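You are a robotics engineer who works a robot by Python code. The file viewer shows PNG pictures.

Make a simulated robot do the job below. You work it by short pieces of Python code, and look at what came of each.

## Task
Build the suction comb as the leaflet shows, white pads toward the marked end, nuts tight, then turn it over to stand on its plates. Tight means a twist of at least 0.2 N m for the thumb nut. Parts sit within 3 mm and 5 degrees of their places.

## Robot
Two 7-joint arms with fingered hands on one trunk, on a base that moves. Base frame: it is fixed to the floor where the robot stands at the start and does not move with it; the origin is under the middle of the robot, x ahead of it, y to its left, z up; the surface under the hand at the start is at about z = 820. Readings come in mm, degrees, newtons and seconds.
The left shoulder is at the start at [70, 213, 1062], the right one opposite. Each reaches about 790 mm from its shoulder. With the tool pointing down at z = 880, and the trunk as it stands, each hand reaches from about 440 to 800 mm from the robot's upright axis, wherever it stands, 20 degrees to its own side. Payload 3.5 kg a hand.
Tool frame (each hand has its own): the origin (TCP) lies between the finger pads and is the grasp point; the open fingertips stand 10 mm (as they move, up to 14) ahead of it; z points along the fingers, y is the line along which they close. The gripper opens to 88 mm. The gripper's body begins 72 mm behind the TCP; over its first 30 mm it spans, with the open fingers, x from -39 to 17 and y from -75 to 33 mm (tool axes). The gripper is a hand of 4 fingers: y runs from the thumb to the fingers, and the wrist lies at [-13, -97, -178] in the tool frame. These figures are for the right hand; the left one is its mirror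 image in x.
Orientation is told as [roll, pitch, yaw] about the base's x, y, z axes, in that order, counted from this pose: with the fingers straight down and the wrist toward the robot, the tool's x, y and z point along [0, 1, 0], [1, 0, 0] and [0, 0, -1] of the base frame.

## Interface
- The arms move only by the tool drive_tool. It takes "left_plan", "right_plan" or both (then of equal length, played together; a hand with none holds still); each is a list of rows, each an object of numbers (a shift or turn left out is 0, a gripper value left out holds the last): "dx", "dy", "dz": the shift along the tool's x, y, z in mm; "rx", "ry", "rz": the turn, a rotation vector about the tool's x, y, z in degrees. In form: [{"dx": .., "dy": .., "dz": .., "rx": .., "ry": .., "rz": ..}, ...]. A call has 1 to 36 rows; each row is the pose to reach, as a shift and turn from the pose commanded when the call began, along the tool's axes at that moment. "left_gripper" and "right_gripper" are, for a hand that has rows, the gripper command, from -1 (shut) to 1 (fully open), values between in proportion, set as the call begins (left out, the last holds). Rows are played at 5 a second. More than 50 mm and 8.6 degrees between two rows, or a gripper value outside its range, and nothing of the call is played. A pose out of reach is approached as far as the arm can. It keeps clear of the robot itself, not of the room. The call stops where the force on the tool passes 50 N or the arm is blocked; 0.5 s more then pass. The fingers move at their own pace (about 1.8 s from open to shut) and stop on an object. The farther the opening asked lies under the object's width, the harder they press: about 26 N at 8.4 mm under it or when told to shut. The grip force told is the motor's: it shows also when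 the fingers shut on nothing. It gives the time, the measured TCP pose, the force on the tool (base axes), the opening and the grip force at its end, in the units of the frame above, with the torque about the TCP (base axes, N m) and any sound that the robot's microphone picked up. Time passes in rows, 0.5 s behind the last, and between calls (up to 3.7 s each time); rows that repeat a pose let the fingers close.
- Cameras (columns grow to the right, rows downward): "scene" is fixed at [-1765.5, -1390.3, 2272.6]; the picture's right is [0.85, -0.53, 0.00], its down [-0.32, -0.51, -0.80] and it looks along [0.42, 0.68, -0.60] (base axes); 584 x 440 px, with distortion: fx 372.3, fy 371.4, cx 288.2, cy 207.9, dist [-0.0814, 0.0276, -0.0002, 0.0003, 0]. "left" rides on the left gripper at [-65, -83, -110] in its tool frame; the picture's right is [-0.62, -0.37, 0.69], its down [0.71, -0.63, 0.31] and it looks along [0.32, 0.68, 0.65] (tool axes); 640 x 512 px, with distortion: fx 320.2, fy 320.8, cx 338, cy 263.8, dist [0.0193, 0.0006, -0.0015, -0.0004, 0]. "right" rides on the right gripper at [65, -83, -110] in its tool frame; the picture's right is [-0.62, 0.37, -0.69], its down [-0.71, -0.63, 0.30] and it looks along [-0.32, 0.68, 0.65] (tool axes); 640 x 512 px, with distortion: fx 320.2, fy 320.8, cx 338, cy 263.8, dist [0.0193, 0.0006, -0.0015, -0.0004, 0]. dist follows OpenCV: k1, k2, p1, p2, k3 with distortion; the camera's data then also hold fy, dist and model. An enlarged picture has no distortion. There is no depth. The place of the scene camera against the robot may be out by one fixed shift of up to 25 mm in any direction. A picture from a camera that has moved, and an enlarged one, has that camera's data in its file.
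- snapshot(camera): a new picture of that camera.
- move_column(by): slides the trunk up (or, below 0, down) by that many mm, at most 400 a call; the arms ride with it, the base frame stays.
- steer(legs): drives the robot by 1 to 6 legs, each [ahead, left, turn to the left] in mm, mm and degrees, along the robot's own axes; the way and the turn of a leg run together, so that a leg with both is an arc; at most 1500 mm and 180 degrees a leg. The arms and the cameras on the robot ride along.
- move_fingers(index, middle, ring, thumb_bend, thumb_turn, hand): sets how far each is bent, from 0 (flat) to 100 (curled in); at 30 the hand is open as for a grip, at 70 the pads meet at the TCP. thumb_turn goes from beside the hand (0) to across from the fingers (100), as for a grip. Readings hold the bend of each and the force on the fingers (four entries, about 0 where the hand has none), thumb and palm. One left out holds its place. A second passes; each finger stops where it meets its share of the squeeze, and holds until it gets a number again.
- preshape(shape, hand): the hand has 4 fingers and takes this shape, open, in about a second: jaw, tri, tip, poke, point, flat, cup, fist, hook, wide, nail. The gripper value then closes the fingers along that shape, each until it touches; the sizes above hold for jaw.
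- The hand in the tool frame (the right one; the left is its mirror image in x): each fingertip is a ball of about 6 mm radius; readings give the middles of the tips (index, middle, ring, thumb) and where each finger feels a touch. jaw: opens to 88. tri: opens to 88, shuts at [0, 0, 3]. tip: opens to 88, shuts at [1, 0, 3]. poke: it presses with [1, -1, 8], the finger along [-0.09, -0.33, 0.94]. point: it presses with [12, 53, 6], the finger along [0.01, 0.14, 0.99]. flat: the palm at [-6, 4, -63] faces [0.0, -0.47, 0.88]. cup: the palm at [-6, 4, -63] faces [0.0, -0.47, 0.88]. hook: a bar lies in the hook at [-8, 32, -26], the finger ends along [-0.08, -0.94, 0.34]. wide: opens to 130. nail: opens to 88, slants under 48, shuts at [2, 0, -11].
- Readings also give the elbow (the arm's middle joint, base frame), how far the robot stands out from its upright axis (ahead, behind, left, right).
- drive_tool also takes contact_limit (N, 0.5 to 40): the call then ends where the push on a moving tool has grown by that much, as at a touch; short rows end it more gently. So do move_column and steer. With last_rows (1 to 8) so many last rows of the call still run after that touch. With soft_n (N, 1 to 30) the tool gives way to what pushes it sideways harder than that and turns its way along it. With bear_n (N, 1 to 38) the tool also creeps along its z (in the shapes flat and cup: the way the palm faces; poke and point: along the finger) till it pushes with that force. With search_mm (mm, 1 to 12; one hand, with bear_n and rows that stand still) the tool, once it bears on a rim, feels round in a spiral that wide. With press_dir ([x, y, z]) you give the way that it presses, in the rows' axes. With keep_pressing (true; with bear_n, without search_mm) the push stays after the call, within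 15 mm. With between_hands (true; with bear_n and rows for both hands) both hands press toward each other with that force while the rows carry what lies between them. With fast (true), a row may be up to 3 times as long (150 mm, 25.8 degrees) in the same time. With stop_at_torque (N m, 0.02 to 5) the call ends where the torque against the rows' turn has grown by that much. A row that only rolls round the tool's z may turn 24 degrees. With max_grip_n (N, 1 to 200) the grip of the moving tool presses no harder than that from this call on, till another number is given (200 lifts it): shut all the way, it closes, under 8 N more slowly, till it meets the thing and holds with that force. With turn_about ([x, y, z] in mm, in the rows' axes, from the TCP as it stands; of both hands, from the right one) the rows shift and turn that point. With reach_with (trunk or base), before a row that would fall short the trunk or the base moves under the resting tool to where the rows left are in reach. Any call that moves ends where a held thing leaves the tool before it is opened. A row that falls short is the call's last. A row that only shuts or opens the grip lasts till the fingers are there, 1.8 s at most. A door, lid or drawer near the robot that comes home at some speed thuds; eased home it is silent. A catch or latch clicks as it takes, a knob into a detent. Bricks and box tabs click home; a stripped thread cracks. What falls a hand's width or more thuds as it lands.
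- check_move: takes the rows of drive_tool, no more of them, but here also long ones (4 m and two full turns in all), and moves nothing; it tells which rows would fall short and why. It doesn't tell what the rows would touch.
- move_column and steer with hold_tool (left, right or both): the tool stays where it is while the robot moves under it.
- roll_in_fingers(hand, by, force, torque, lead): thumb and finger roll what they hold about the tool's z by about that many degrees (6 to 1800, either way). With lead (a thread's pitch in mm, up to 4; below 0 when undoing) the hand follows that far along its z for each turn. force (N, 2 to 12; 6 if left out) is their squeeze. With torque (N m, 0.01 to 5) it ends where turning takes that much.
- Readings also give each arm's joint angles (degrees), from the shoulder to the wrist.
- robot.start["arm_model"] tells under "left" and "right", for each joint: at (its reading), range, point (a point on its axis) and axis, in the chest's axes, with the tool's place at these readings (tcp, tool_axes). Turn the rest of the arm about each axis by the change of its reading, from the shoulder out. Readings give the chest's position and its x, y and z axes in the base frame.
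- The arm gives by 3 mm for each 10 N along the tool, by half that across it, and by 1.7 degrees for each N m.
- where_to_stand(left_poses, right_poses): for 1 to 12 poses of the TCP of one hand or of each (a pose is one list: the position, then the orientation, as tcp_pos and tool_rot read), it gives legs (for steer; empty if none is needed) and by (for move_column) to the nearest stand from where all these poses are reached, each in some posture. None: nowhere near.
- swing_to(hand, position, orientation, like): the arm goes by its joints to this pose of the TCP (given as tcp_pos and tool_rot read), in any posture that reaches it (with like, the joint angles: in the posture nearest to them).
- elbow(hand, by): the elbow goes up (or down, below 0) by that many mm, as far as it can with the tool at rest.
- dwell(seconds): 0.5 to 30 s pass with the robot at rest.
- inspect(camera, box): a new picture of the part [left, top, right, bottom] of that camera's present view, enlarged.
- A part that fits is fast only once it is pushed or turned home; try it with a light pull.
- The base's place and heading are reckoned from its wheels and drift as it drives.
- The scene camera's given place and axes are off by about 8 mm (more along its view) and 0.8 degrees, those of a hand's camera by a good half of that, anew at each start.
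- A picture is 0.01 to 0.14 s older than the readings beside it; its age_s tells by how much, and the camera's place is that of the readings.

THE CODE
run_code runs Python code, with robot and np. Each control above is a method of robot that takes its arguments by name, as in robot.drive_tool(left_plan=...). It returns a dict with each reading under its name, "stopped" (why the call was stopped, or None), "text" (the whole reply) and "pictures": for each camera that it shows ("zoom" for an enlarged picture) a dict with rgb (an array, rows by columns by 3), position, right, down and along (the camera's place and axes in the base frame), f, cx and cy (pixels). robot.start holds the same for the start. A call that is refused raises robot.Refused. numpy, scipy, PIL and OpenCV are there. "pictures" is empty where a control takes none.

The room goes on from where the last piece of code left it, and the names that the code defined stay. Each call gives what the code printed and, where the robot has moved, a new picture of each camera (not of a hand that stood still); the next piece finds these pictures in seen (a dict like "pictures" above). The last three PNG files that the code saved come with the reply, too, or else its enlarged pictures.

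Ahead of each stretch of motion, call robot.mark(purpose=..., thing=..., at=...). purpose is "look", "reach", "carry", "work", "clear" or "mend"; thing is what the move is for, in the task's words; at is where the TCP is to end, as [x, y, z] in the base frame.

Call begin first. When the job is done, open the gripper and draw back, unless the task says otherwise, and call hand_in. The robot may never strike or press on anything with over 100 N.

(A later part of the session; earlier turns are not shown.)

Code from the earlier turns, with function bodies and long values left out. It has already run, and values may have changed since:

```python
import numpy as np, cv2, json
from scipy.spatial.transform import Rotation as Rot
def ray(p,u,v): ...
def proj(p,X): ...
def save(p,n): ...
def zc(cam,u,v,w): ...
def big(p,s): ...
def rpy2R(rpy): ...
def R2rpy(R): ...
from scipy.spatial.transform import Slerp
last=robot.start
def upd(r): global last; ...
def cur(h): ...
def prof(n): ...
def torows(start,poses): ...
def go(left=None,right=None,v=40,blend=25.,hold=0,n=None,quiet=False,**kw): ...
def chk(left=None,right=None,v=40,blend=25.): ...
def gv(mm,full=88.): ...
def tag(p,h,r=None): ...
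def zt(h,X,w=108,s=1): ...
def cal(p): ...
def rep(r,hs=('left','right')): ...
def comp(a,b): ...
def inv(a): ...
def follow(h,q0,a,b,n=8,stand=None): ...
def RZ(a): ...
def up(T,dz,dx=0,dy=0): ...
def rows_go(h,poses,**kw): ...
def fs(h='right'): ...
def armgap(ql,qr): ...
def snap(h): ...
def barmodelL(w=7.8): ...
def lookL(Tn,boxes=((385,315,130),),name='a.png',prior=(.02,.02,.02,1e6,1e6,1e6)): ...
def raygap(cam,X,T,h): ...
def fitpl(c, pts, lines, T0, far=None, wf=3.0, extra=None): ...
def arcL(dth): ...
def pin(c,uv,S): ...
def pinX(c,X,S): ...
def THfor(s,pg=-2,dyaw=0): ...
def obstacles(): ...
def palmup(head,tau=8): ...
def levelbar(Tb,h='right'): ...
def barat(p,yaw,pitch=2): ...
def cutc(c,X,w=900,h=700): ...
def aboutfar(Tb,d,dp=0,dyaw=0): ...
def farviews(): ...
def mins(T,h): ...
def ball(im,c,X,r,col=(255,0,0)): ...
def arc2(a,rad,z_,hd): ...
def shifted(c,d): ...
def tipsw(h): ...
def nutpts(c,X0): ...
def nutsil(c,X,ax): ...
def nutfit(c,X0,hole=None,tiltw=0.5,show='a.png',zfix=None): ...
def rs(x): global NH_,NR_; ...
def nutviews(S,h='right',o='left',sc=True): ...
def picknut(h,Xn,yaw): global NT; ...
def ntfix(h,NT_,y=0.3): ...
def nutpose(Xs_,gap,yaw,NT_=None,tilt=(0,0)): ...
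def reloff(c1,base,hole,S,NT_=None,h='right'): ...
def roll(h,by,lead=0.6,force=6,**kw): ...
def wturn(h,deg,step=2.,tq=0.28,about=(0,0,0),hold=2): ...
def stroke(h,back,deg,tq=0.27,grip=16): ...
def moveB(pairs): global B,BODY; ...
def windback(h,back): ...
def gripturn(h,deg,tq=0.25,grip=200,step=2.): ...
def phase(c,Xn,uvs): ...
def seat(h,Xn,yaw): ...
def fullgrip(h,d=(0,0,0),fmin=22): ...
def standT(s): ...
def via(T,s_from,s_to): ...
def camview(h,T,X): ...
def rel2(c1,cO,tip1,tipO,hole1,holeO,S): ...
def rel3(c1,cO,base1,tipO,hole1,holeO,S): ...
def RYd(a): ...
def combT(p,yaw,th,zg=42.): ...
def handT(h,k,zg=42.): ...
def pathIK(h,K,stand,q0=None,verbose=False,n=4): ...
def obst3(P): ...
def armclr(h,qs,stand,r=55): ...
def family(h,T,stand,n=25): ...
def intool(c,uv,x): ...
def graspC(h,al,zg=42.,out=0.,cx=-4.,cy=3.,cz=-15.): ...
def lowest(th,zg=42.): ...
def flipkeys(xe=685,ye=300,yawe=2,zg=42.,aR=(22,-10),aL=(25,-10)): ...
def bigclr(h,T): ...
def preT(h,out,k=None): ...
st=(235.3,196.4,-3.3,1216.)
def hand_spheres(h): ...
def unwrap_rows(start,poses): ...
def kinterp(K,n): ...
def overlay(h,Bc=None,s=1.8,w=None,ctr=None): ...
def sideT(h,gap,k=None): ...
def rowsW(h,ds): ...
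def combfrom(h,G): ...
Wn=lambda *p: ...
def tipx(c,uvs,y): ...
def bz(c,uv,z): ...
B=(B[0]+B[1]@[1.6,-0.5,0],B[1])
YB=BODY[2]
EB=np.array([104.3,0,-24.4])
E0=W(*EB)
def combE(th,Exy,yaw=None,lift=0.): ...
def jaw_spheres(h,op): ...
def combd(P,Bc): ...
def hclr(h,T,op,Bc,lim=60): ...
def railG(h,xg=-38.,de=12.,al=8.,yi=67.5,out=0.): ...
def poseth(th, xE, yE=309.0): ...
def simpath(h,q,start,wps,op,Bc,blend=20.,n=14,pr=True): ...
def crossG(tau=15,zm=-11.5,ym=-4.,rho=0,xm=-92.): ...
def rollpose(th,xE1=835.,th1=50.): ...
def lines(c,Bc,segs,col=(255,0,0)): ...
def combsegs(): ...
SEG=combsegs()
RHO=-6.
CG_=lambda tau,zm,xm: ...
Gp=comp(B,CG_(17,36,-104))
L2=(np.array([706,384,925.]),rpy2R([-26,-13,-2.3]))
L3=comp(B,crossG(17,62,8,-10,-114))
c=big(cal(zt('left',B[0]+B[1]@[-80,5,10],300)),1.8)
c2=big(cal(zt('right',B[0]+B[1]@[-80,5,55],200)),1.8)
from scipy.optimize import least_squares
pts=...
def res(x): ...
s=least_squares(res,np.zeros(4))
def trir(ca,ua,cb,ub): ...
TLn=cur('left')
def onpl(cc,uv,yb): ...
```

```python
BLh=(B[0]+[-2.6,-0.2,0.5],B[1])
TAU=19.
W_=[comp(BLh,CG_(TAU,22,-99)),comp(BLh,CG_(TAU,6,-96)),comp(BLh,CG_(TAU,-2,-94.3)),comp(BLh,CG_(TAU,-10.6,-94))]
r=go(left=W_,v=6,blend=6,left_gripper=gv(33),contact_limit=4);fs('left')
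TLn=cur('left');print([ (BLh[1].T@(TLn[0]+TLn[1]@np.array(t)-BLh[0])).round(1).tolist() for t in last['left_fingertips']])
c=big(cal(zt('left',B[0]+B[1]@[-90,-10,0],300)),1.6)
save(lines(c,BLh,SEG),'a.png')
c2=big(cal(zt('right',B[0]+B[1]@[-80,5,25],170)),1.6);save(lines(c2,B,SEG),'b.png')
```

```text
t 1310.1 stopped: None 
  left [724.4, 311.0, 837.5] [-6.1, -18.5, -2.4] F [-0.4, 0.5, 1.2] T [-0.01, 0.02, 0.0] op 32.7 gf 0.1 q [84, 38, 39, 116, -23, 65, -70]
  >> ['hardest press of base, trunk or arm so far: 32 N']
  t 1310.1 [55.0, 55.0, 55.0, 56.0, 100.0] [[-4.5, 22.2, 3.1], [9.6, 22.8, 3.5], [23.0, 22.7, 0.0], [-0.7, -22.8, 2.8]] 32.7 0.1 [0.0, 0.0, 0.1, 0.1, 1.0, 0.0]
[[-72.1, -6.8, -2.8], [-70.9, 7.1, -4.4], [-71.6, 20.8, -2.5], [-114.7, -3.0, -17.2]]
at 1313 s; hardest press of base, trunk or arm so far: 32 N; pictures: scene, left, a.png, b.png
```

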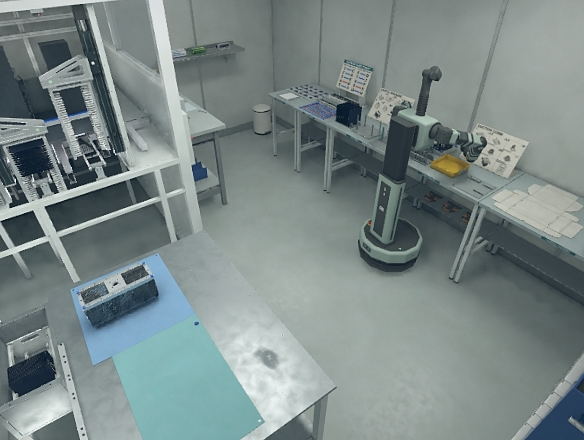

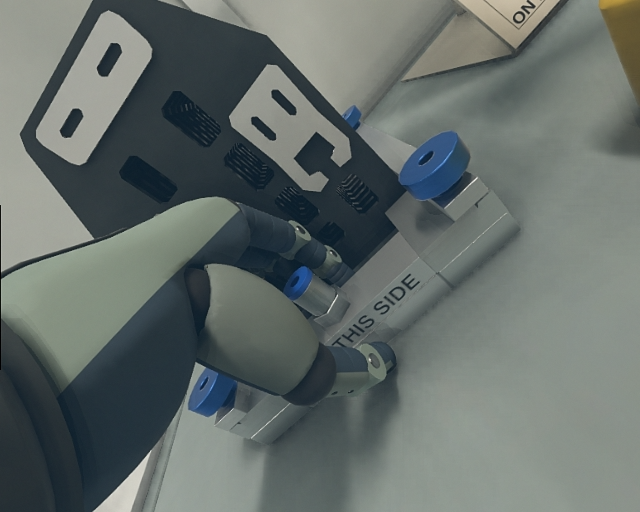

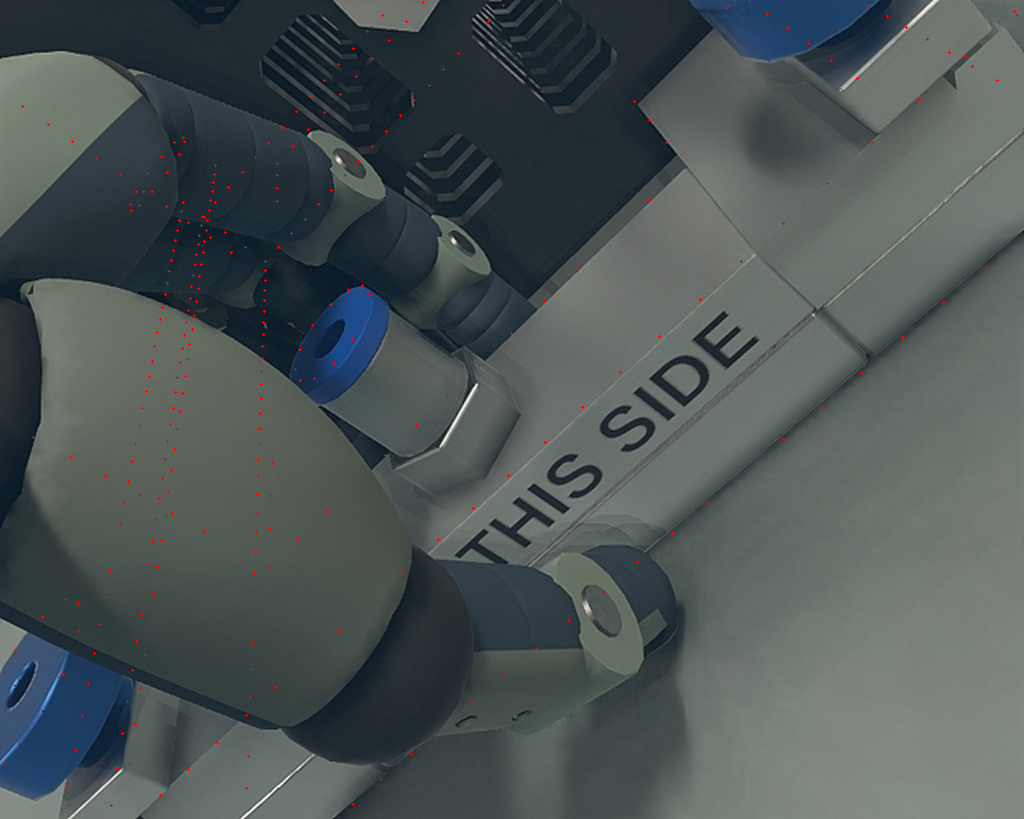

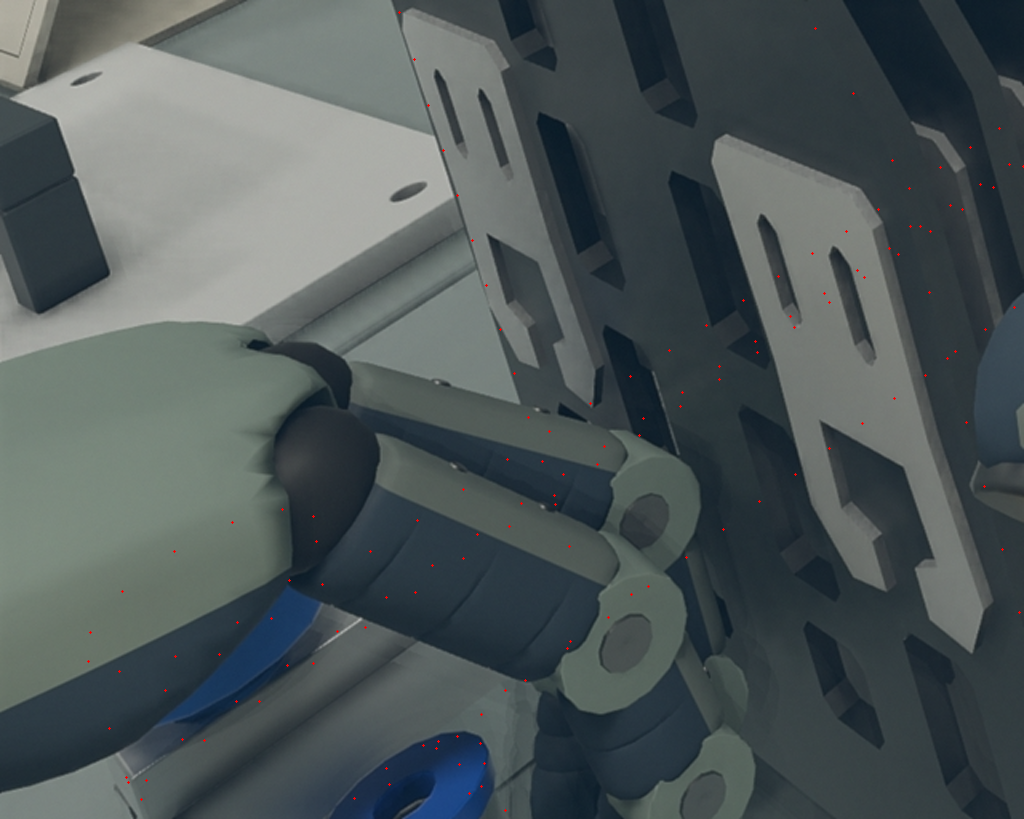

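```python
for nm,uv,yb in(('idx PIP out',(686,620),-6),('idx DIP out',(756,780),-7),('mid PIP out',(700,505),5),('mid PIP out',(700,505),9),('mid DIP out',(748,700),5),('mid DIP out',(748,700),9),('idx PIP in',(560,675),-6),('fit',(490,770),0),('fit',(490,770),4)):
    print(nm,onpl(c2,uv,yb).round(1))
for ua,ub in(((347,163),(626,643)),((461,242),(703,797))):
    X=trir(c,ua,c2,ub);print('tool',(TLn[1].T@(X-TLn[0])).round(1),'body',(B[1].T@(X-B[0])).round(1))
print(onpl(c2,(644,520),1.5),onpl(c2,(644,520),3))
pts=[((-104.3,-43.5,0),(754,255)),((-79.6,-43.5,0),(684,169)),((-104.3,-43.5,-24.4),(869,355)),((-91.9,0,25),(329,339)),((-91.9,71.9,21),(20,683))]
def res(x):
    Bc=(B[0]+x[:3],RZ(YB));return np.concatenate([np.array(proj(c,Bc[0]+Bc[1]@np.array(p)))-uv for p,uv in pts])
s=least_squares(res,np.zeros(3));print(s.x.round(2),res(s.x).round(1))
```

```text
idx PIP out [-64.4  -6.   25.1]
idx DIP out [-62.7  -7.    3.2]
mid PIP out [-55.8   5.   29. ]
mid PIP out [-54.5   9.   26.5]
mid DIP out [-57.1   5.    3.4]
mid DIP out [-55.7   9.    0.4]
idx PIP in [-77.5  -6.   29.5]
fit [-84.8  -0.   21.5]
fit [-83.9   4.   18.8]
tool [-13.1  35.1 -27.9] body [-72.5 -12.4  31.9]
tool [-11.3  30.7  -7. ] body [-70.1 -12.8  10.5]
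[-63.09   1.5   34.08] [-62.63   3.    33.15]
[-2.59  0.16  0.56] [-3.1 -3.1 -0.9 -2.   1.6  8.5  0.2 -5.5  2.8  2.5]
at 1313 s; hardest press of base, trunk or arm so far: 32 N; pictures: none, as the robot has not moved
```

```python
TLn=cur('left');th_=TLn[0]+TLn[1]@np.array([0,-20,2.5])
Rn=B[1]@RYd(1.8)@B[1].T@TLn[1]
Tn=(th_-Rn@np.array([0,-20,2.5])+[-1.6,0,-0.9],Rn)
print(Tn[0],R2rpy(Rn))
r=rows_go('left',[Tn,Tn,Tn,Tn],left_gripper=-1.,max_grip_n=200);fs('left')
TLn=cur('left');print([ (BLh[1].T@(TLn[0]+TLn[1]@np.array(t)-BLh[0])).round(1).tolist() for t in last['left_fingertips']])
c=big(cal(zt('left',B[0]+B[1]@[-90,-10,0],300)),1.6)
save(lines(c,BLh,SEG),'a.png')
c2=big(cal(zt('right',B[0]+B[1]@[-80,5,25],170)),1.6);save(lines(c2,B,SEG),'b.png')
```

```text
[723.06 310.99 836.02] [ -6.1 -16.7  -2.4]
t 1316.7 stopped: None 
  left [724.6, 309.9, 836.2] [-6.2, -17.0, -2.4] F [0.2, 0.7, 0.1] T [0.02, 0.03, -0.05] op 24.8 gf 26.5 q [83, 40, 43, 116, -16, 64, -66]
  >> ['hardest press of base, trunk or arm so far: 32 N']
  t 1316.7 [56.0, 56.0, 57.0, 62.0, 100.0] [[-4.6, 21.4, 2.9], [8.4, 21.1, 2.9], [23.1, 21.3, -0.2], [0.2, -14.8, 2.5]] 24.8 26.5 [1.5, 1.1, 1.3, 0.0, 2.9, 0.0]
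[[-72.6, -8.0, -4.7], [-72.4, 4.9, -6.2], [-72.6, 19.9, -4.7], [-107.1, -3.2, -15.4]]
at 1320 s; hardest press of base, trunk or arm so far: 32 N; pictures: scene, left, a.png, b.png
```

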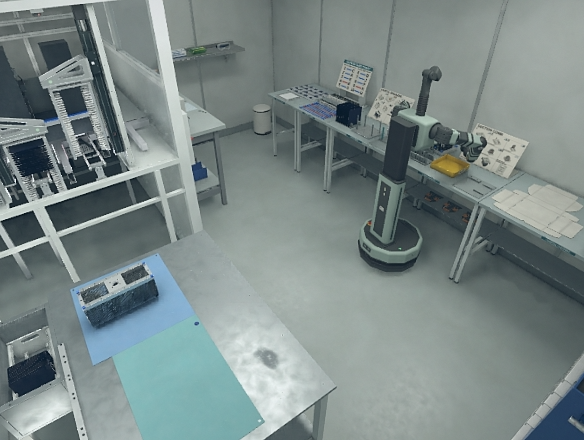

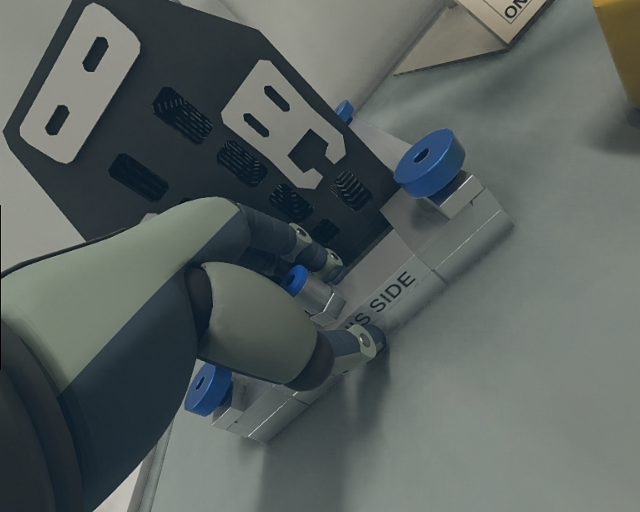

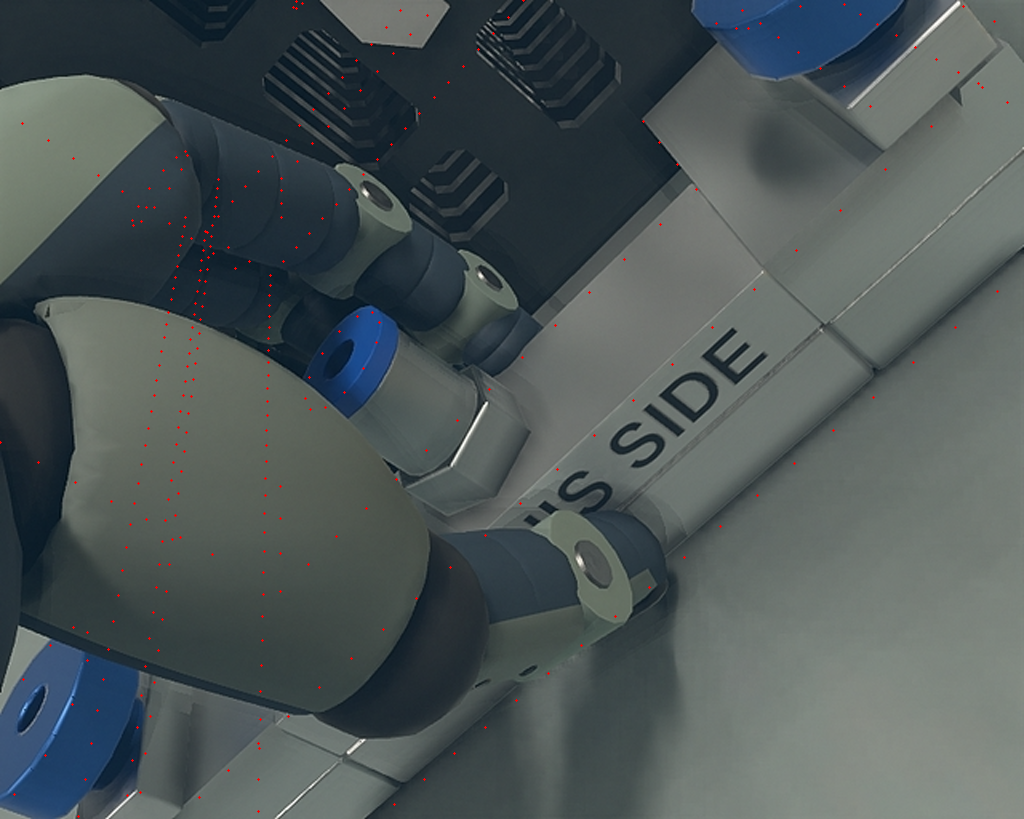

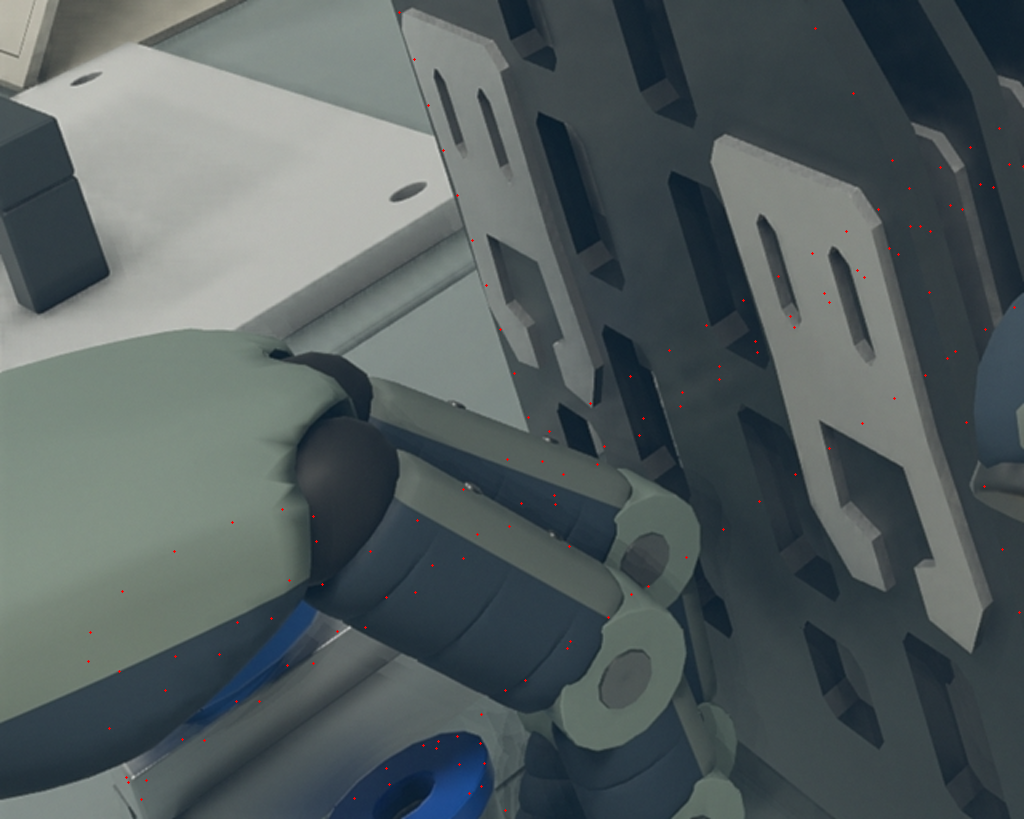

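```python
r=upd(robot.dwell(seconds=0.5));rep(r,['left']);fs('left')
TLn=cur('left');print([ (BLh[1].T@(TLn[0]+TLn[1]@np.array(t)-BLh[0])).round(1).tolist() for t in last['left_fingertips']])
print([l for l in r['text'].split('\n') if 'touch' in l or 'feel' in l])
```

```text
t 1322.5 stopped: None 
  left [724.4, 309.6, 835.7] [-6.0, -16.7, -2.5] F [-0.5, -1.9, 0.1] T [0.04, 0.17, -0.09] op 22.2 gf 25.6 q [83, 40, 43, 116, -15, 63, -66]
  >> ['hardest press of base, trunk or arm so far: 32 N']
  t 1322.5 [58.0, 58.0, 57.0, 62.0, 100.0] [[-3.9, 19.9, 2.7], [9.5, 20.4, 2.9], [23.1, 21.3, -0.2], [0.3, -13.7, 2.4]] 22.2 25.6 [13.3, 7.7, 3.7, 0.1, 25.0, 0.0]
[[-74.2, -7.6, -5.7], [-73.2, 5.7, -7.1], [-72.8, 19.5, -5.2], [-106.3, -3.3, -15.5]]
['left_touch: [[-4.4, 17.2, 2.6], [9.3, 17.2, 2.3], [22.6, 17.5, -1.3], [0.7, -9.8, 2.9]]']
at 1323 s; hardest press of base, trunk or arm so far: 32 N; pictures: scene
```

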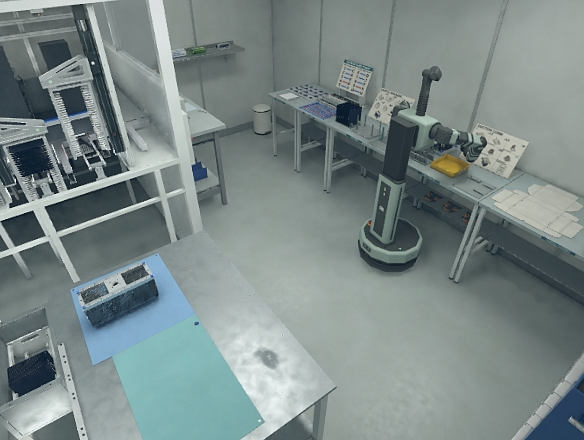

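```python
GL=comp(inv(BLh),cur('left'));EL=E0[:2]+[-2.6,-0.2]
def leftat(th,Exy,dz=0.,G=None): return up(comp(combE(th,Exy,lift=0.5),G or GL),dz)
print(leftat(0,EL)[0],cur('left')[0])
robot.mark(purpose='work',thing='suction comb: turn it over',at=[float(x) for x in leftat(62,(838,308.6))[0].round()])
ps_=[leftat(0.1,EL,2.5),leftat(0.4,EL,5.5),leftat(1.3,EL,7.5),leftat(2.8,EL,8),leftat(4.4,EL,8),leftat(5.5,EL,8),leftat(6,EL,8)]
c0=c
r=rows_go('left',ps_);fs('left')
c=big(cal(zt('left',comp(cur('left'),inv(GL))[0]+comp(cur('left'),inv(GL))[1]@[-90,-10,0],300)),1.6)
save(lines(c,comp(cur('left'),inv(GL)),SEG),'a.png')
c2=big(cal(tag(snap('right'),'right')),1.7);save(lines(c2,combE(6,E0[:2]),SEG),'b.png')
```

```text
[724.4 309.6 835.7] [724.4 309.6 835.7]
t 1325.8 stopped: None 
  left [727.2, 310.8, 862.8] [-6.3, -10.4, -2.3] F [1.6, 0.3, -13.8] T [0.0, 0.31, -0.1] op 21.1 gf 25.8 q [81, 47, 65, 119, 25, 58, -46]
  >> ['hardest press of base, trunk or arm so far: 32 N']
  t 1325.8 [58.0, 58.0, 57.0, 62.0, 100.0] [[-4.0, 18.9, 2.5], [9.5, 20.4, 2.9], [24.0, 21.5, 0.7], [0.8, -14.5, 2.2]] 21.1 25.8 [14.5, 8.1, 4.0, 0.0, 23.4, 0.0]
at 1328 s; hardest press of base, trunk or arm so far: 32 N; pictures: scene, left, a.png, b.png
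```

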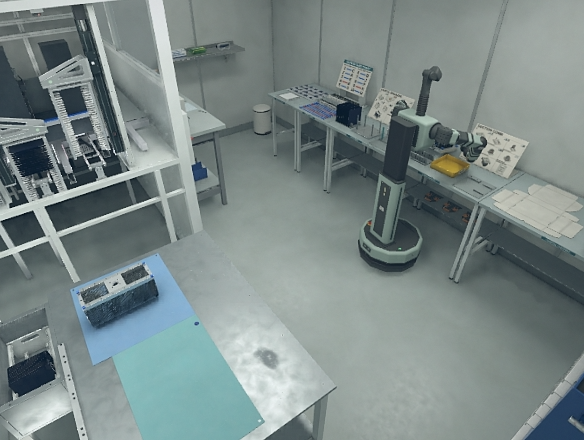

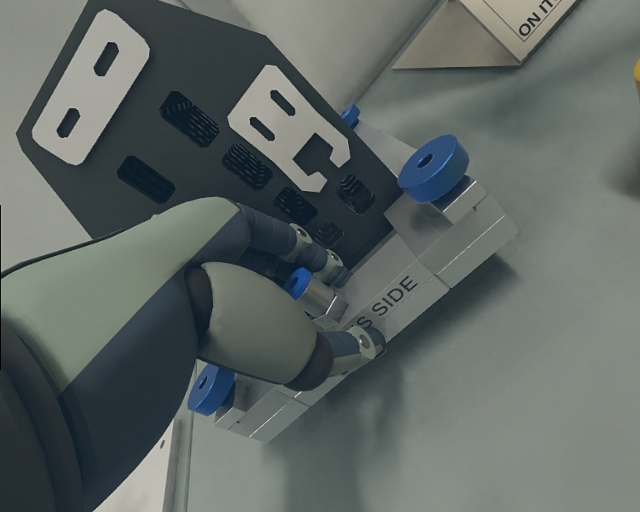

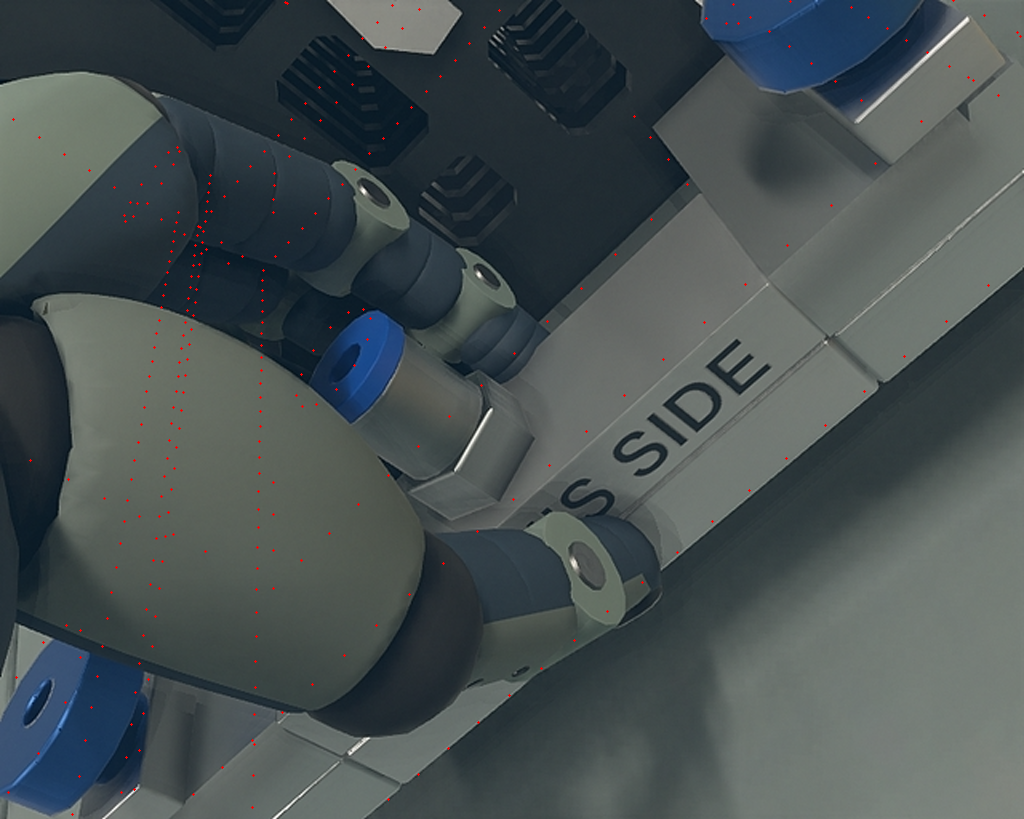

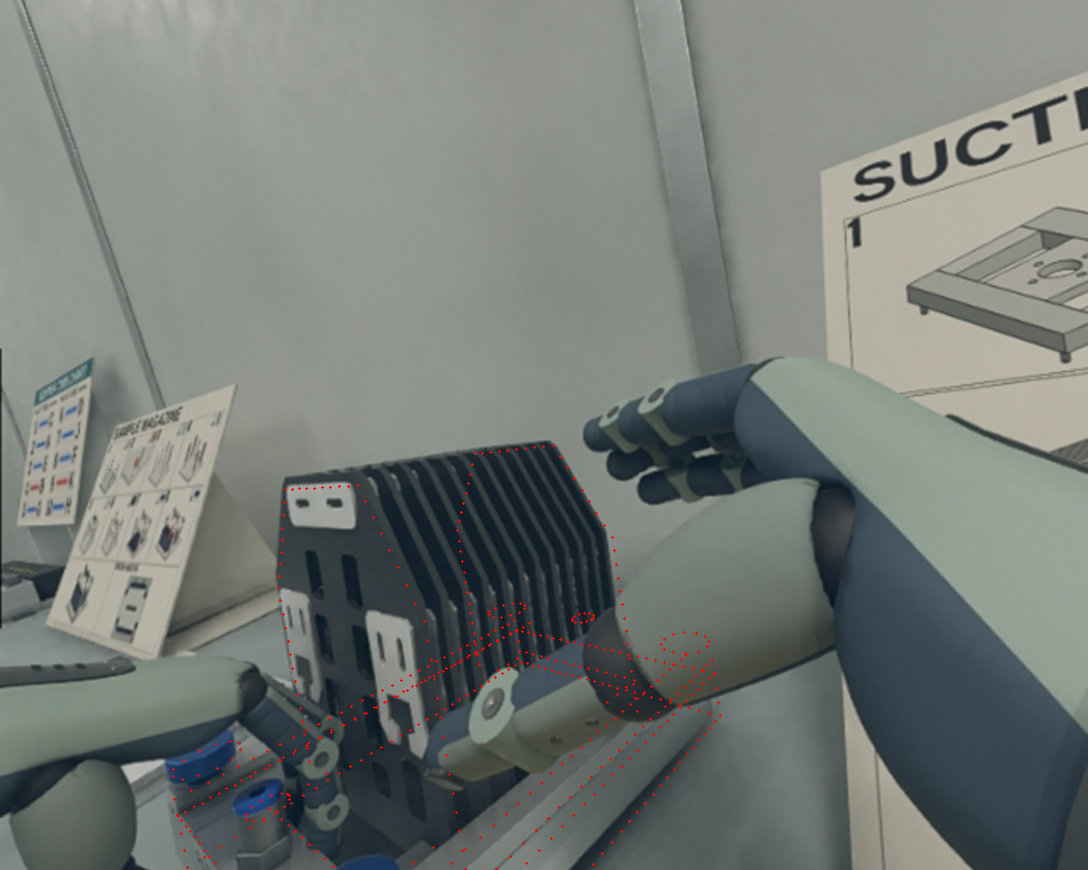

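```python
c1=big(cal(zt('left',comp(cur('left'),inv(GL))[0]+comp(cur('left'),inv(GL))[1]@[-90,-10,0],300)),1.6)
def shift(a,b,box):
    x0,y0,x1,y1=box;A=cv2.cvtColor(a['rgb'],cv2.COLOR_RGB2GRAY).astype(np.float32)[y0:y1,x0:x1];Bb=cv2.cvtColor(b['rgb'],cv2.COLOR_RGB2GRAY).astype(np.float32)[y0:y1,x0:x1]
    return np.round(cv2.phaseCorrelate(A,Bb,cv2.createHanningWindow(A.shape[::-1],cv2.CV_32F))[0],2)
print('creep px',shift(c,c1,(560,280,860,540)),'since grip',shift(c0,c1,(560,280,860,540)))
TH0=7.5
GL2=comp(inv(combE(TH0,EL,lift=0.5)),cur('left'));print(GL[0],GL2[0],R2rpy(GL[1]),R2rpy(GL2[1]))
EL1=np.array([838.,308.8]);TH1=61.
def Eof(th):
    u=np.clip((th-TH0)/(54-TH0),0,1);u=u*u*(3-2*u)*0.45+0.55*u**1.5
    return EL+(EL1-EL)*u
ths=TH0+(TH1-TH0)*prof(20)
def Gof(th):
    u=(th-TH0)/(TH1-TH0);return (GL2[0],Slerp([0,1],Rot.from_matrix([GL2[1],GL[1]]))(0.4*u).as_matrix())
PSr=[leftat(t,Eof(t),0,Gof(t)) for t in ths]
for t,p in zip(ths,PSr): print(round(t,1),p[0].round(1),R2rpy(p[1]).round(1))
print(robot.check_move(left_plan=torows(cur('left'),PSr))['text'])
q=np.array(last['left_joint angles']);prev=cur('left')
for T in PSr[1::3]+[PSr[-1]]:
    q,t_,m_,e_=follow('left',q,prev,T,3,st);prev=T;print(q.round(),round(m_),round(e_,1))
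```

```text
creep px [ 1.28 -2.77] since grip [4.69 6.85]
[-93.91  -3.41  -9.2 ] [-95.01  -2.1   -7.97] [ -6.   -16.7   -0.19] [ -6.3  -17.9    0.01]
8.3 [727.7 310.8 865.6] [-6.3 -9.6 -2.3]
10.2 [728.4 310.8 871.9] [-6.3 -7.7 -2.3]
13.1 [728.8 310.8 881.6] [-6.3 -4.8 -2.3]
16.2 [728.6 310.8 891.7] [-6.3 -1.7 -2.3]
19.3 [727.9 310.8 901.7] [-6.3  1.5 -2.3]
22.3 [727.  310.9 911.5] [-6.3  4.6 -2.3]
25.4 [725.9 311.  920.9] [-6.3  7.7 -2.3]
28.5 [724.9 311.  930.1] [-6.3 10.8 -2.3]
31.6 [724.  311.1 939. ] [-6.3 13.9 -2.3]
34.7 [723.5 311.2 947.5] [-6.3 17.1 -2.3]
37.8 [723.3 311.2 955.7] [-6.3 20.2 -2.3]
40.9 [723.7 311.2 963.4] [-6.3 23.3 -2.4]
44.0 [724.8 311.2 970.7] [-6.3 26.4 -2.4]
47.1 [726.6 311.2 977.6] [-6.2 29.5 -2.4]
50.2 [729.3 311.1 984.1] [-6.3 32.7 -2.4]
53.3 [733.1 310.9 990.1] [-6.3 35.8 -2.4]
56.4 [741.3 310.6 995.5] [-6.3 38.9 -2.4]
58.9 [749.2 310.3 999.7] [-6.3 41.5 -2.4]
60.5 [ 754.1  310.1 1002. ] [-6.3 43.1 -2.4]
61.0 [ 755.7  310.  1002.8] [-6.3 43.6 -2.4]
every row is in reach
left fingertips at the last pose, as now bent (base frame): [[765.0, 304.0, 990.0], [764.0, 317.0, 989.0], [766.0, 332.0, 989.0], [741.0, 309.0, 1013.0]]
[ 86.  45.  64. 117.  34.  53. -36.] 27 0.0
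[ 99.  40.  61. 116.  48.  36. -20.] 27 0.0
[111.  34.  53. 112.  49.  17. -13.] 29 0.0
[118.  30.  48. 106.  48.  -2. -12.] 33 0.0
[122.  24.  44.  97.  47. -19. -14.] 36 0.0
[121.  16.  38.  82.  46. -39. -18.] 37 0.0
[119.  10.  33.  72.  44. -51. -20.] 33 0.0
[120.  10.  32.  72.  43. -51. -19.] 33 0.0
at 1332 s; hardest press of base, trunk or arm so far: 32 N; pictures: scene, 2140_zoom.png
```

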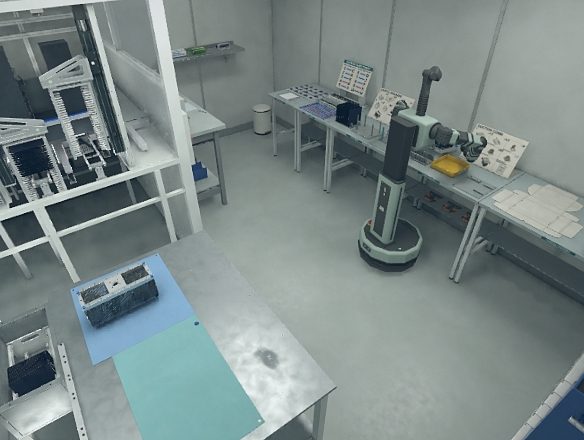

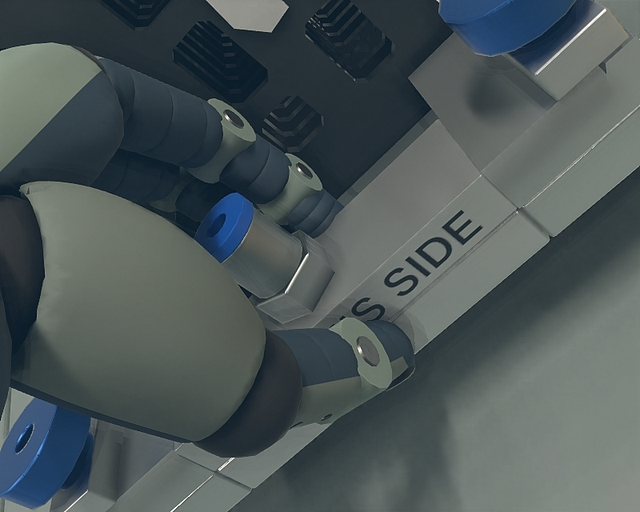

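```python
r=rows_go('left',PSr);fs('left');print(last['left_elbow'])
Bn=comp(cur('left'),inv(GL));print(Bn[0],R2rpy(Bn[1]@rpy2R([0,0,0])),Bn[0]+Bn[1]@EB)
c=big(cal(zt('left',Bn[0]+Bn[1]@[-90,-10,0],300)),1.6)
save(lines(c,Bn,SEG),'a.png')
c2=big(cal(tag(snap('right'),'right')),1.7);save(lines(c2,combE(61,EL1+[2.6,0]),SEG),'b.png')
```

```text
t 1338.7 stopped: None 
  left [755.8, 308.3, 1004.3] [-6.5, 43.3, -2.4] F [1.9, 0.2, -15.0] T [-0.18, 0.32, 0.02] op 22.4 gf 26.2 q [111, 16, 58, 66, 74, -37, -37]
  >> ['hardest press of base, trunk or arm so far: 32 N']
  t 1338.7 [56.0, 56.0, 57.0, 64.0, 100.0] [[-4.7, 21.6, 2.9], [9.9, 21.2, 3.4], [24.2, 21.0, 1.2], [-1.3, -11.3, 1.9]] 22.4 26.2 [16.3, 11.0, 6.8, 0.0, 20.6, 0.0]
[593.1, 446.4, 1304.2]
[810.8  309.55 927.56] [-0.41 60.   -2.32] [841.78 308.12 825.03]
at 1341 s; hardest press of base, trunk or arm so far: 32 N; pictures: scene, left, a.png, b.png
```

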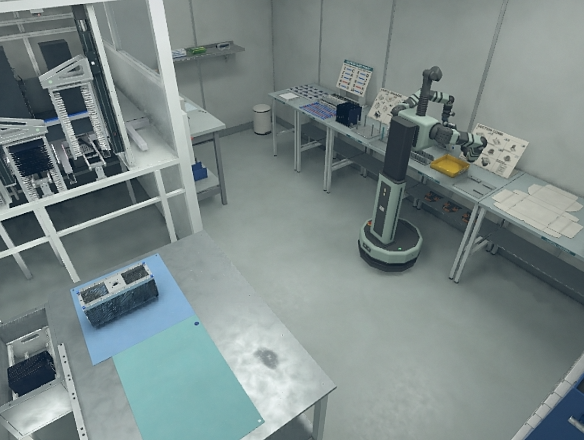

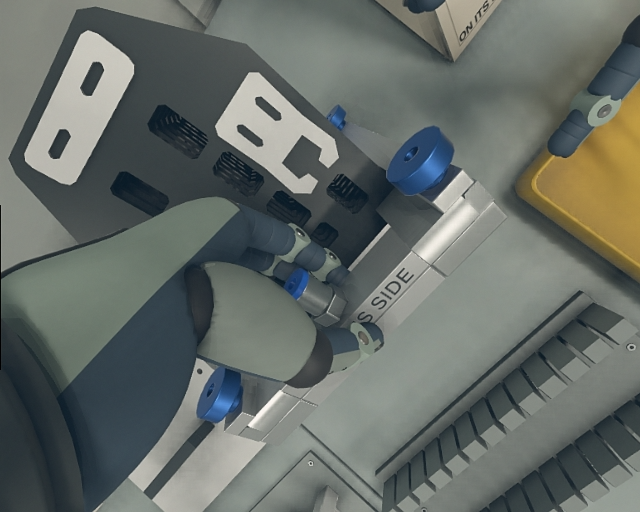

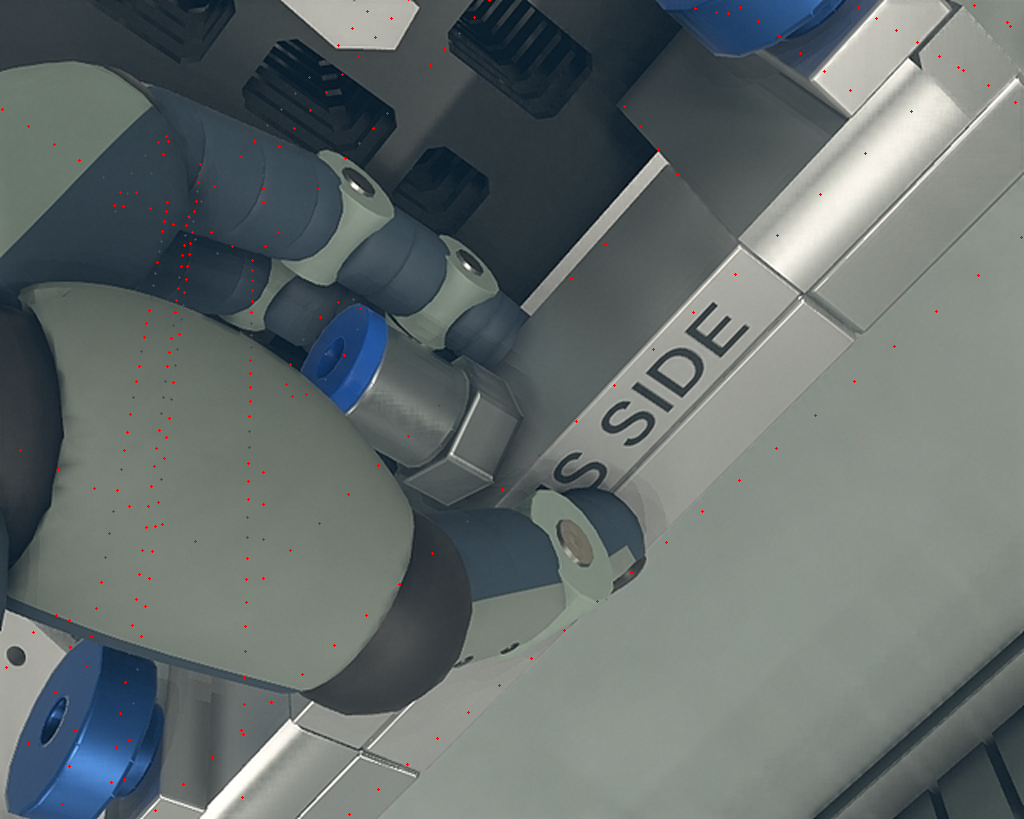

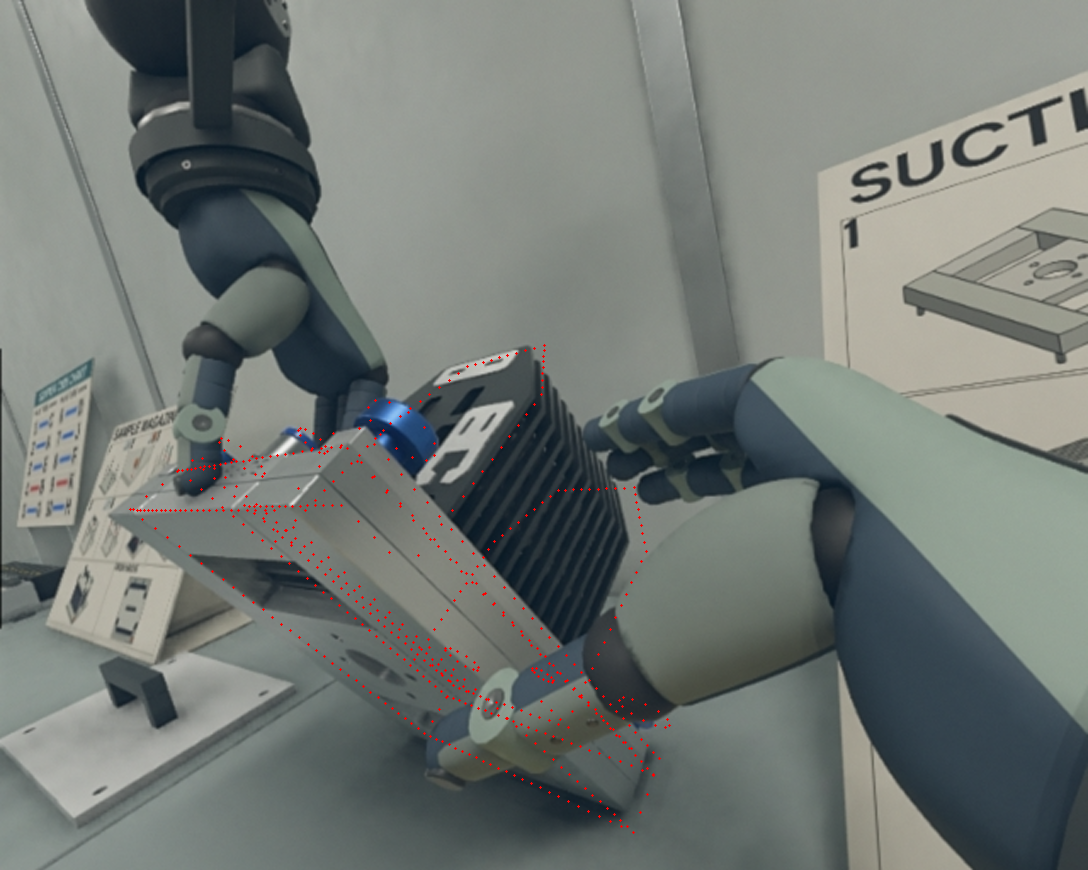

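```python
cA=big(cal(tag(zc('right',190,275,270),'right')),1.7);save(cA,'a.png')
cB=big(cal(tag(zc('right',350,420,200),'right')),1.5);save(cB,'b.png')
```

```text
at 1344 s; hardest press of base, trunk or arm so far: 32 N; pictures: a.png, b.png
```

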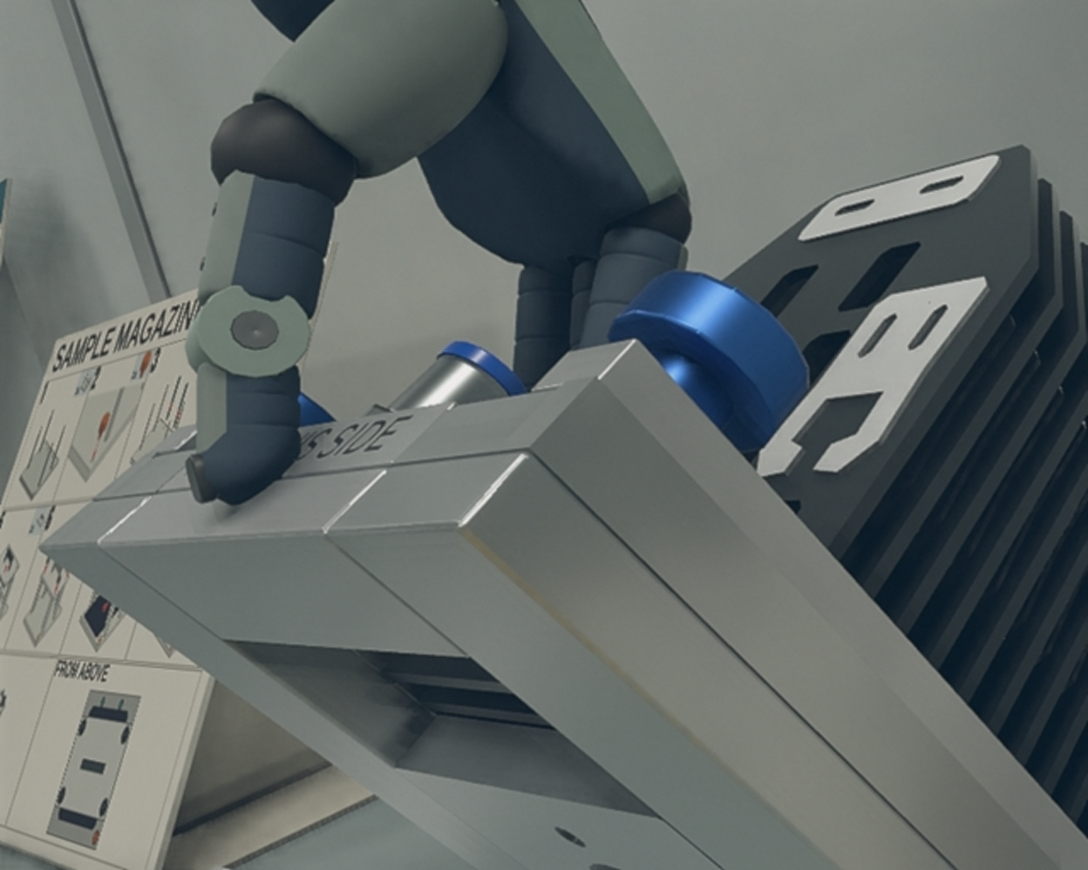

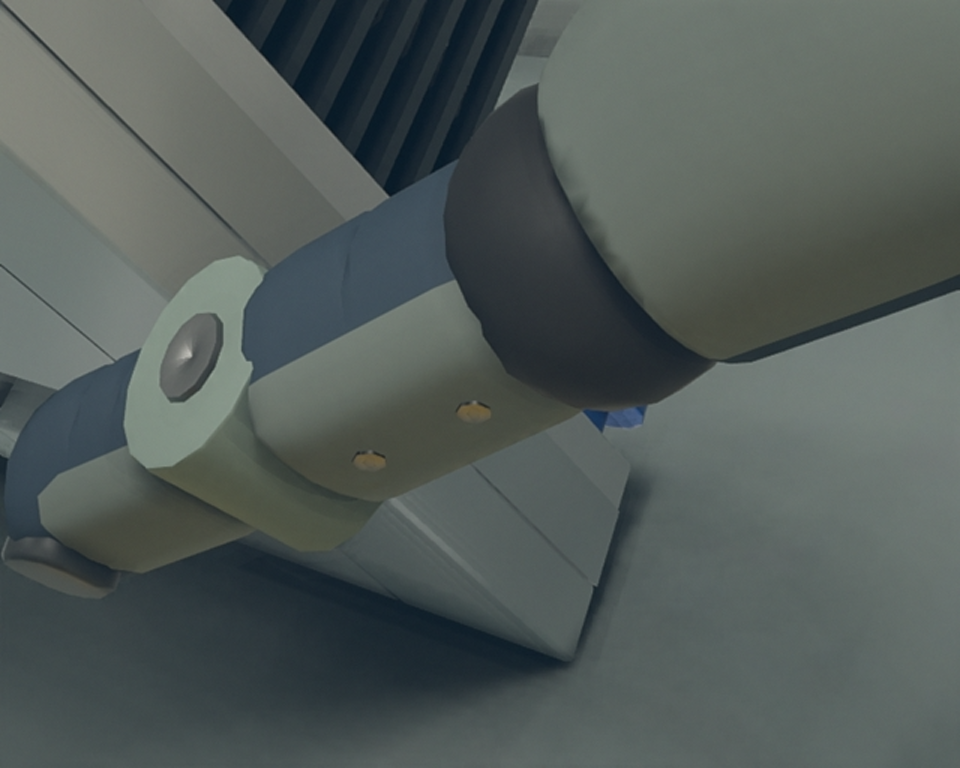

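```python
def fitB(obs,B0,free=True):
    def mk(x): return (B0[0]+x[:3],Rot.from_rotvec(np.radians(x[3:6])).as_matrix()@B0[1])
    def res(x):
        Bc=mk(x);return np.concatenate([(np.array(proj(cc,Bc[0]+Bc[1]@np.array(p)))-uv)/cc['f']*1000 for cc,p,uv in obs])
    s=least_squares(res,np.zeros(6));Bc=mk(s.x);print('res mrad',res(s.x).round(1));descB(Bc);return Bc
def descB(Bc):
    yv=Bc[1][:,1];yaw=np.degrees(np.arctan2(-yv[0],yv[1]));roll=np.degrees(np.arcsin(yv[2]));xl=RZ(-yaw)@Bc[1][:,0];th=np.degrees(np.arctan2(-xl[2],xl[0]))%360
    print('centre',Bc[0].round(1),'theta %.1f yaw %.1f roll %.1f'%(th,yaw,roll),'edge',[(Bc[0]+Bc[1]@[104.3,y,-24.4]).round(1).tolist() for y in(-80,80)]);return th,yaw,roll
obs=[(cA,(-104.3,-80,-24.4),(461,527)),(cA,(-104.3,80,-24.4),(39,548)),(cA,(-104.3,-43.5,-24.4),(326,533)),(cA,(-104.3,43.5,-24.4),(99,544)),(cA,(-104.3,-80,7.3),(636,339)),(cA,(-104.3,-80,0),(599,379)),(cA,(-54.3,-32.5,137),(1022,146)),(cA,(-79.6,43.5,-24.4),(222,641)),(cA,(-79.6,-43.5,-24.4),(470,658)),(cB,(104.3,-80,-24.4),(571,662)),(cB,(104.3,-80,7.3),(631,462)),(cB,(104.3,-80,0),(618,510))]
BR_=fitB(obs,combE(62,EL1))
obsL=[(c,(-104.3,-43.5,0),(740,243)),(c,(-79.6,-43.5,0),(665,165)),(c,(-104.3,-43.5,-24.4),(858,337)),(c,(-104.3,43.5,-24.4),(417,775)),(c,(-104.3,43.5,0),(293,720)),(c,(-91.9,0,25),(329,358)),(c,(-91.9,71.9,21),(54,720)),(c,(-54.3,-43.5,0),(617,104))]
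BL_=fitB(obsL,Bn)
g=comp(inv(BL_),cur('left'));print(g[0],R2rpy(g[1]),[(g[0]+g[1]@np.array(t)).round(1).tolist() for t in last['left_fingertips']])
g=comp(inv(BR_),cur('left'));print(g[0],R2rpy(g[1]))
```

```text
res mrad [-0.3  1.5 -0.1  1.4 -4.   2.2  2.3  2.1  3.5 -1.8  3.1 -1.7 -0.6 -0.6
  2.1 -1.6 -4.5 -1.4 -0.5  0.8 -0.7  1.  -0.7 -2. ]
centre [810.5 314.6 923.6] theta 60.2 yaw 1.8 roll -0.0 edge [[843.7, 235.6, 821.0], [838.7, 395.5, 821.0]]
res mrad [-3.7  0.2  0.8 -0.1  3.7  7.3 10.7 -2.2 -2.4 -3.4 -0.6 -5.1 -3.7  2.2
 -4.3  1. ]
centre [809.  312.8 924.2] theta 60.7 yaw 1.7 roll 0.0 edge [[841.2, 233.8, 821.2], [836.4, 393.7, 821.3]]
[-95.98  -2.82  -7.32] [ -2.76 -17.3   -3.17] [[-74.9, -8.8, -3.4], [-74.1, 5.7, -4.7], [-73.9, 20.1, -3.3], [-106.3, -3.6, -12.4]]
[-97.29  -4.59  -7.43] [ -2.69 -16.76  -3.19]
at 1344 s; hardest press of base, trunk or arm so far: 32 N; pictures: none, as the robot has not moved
```

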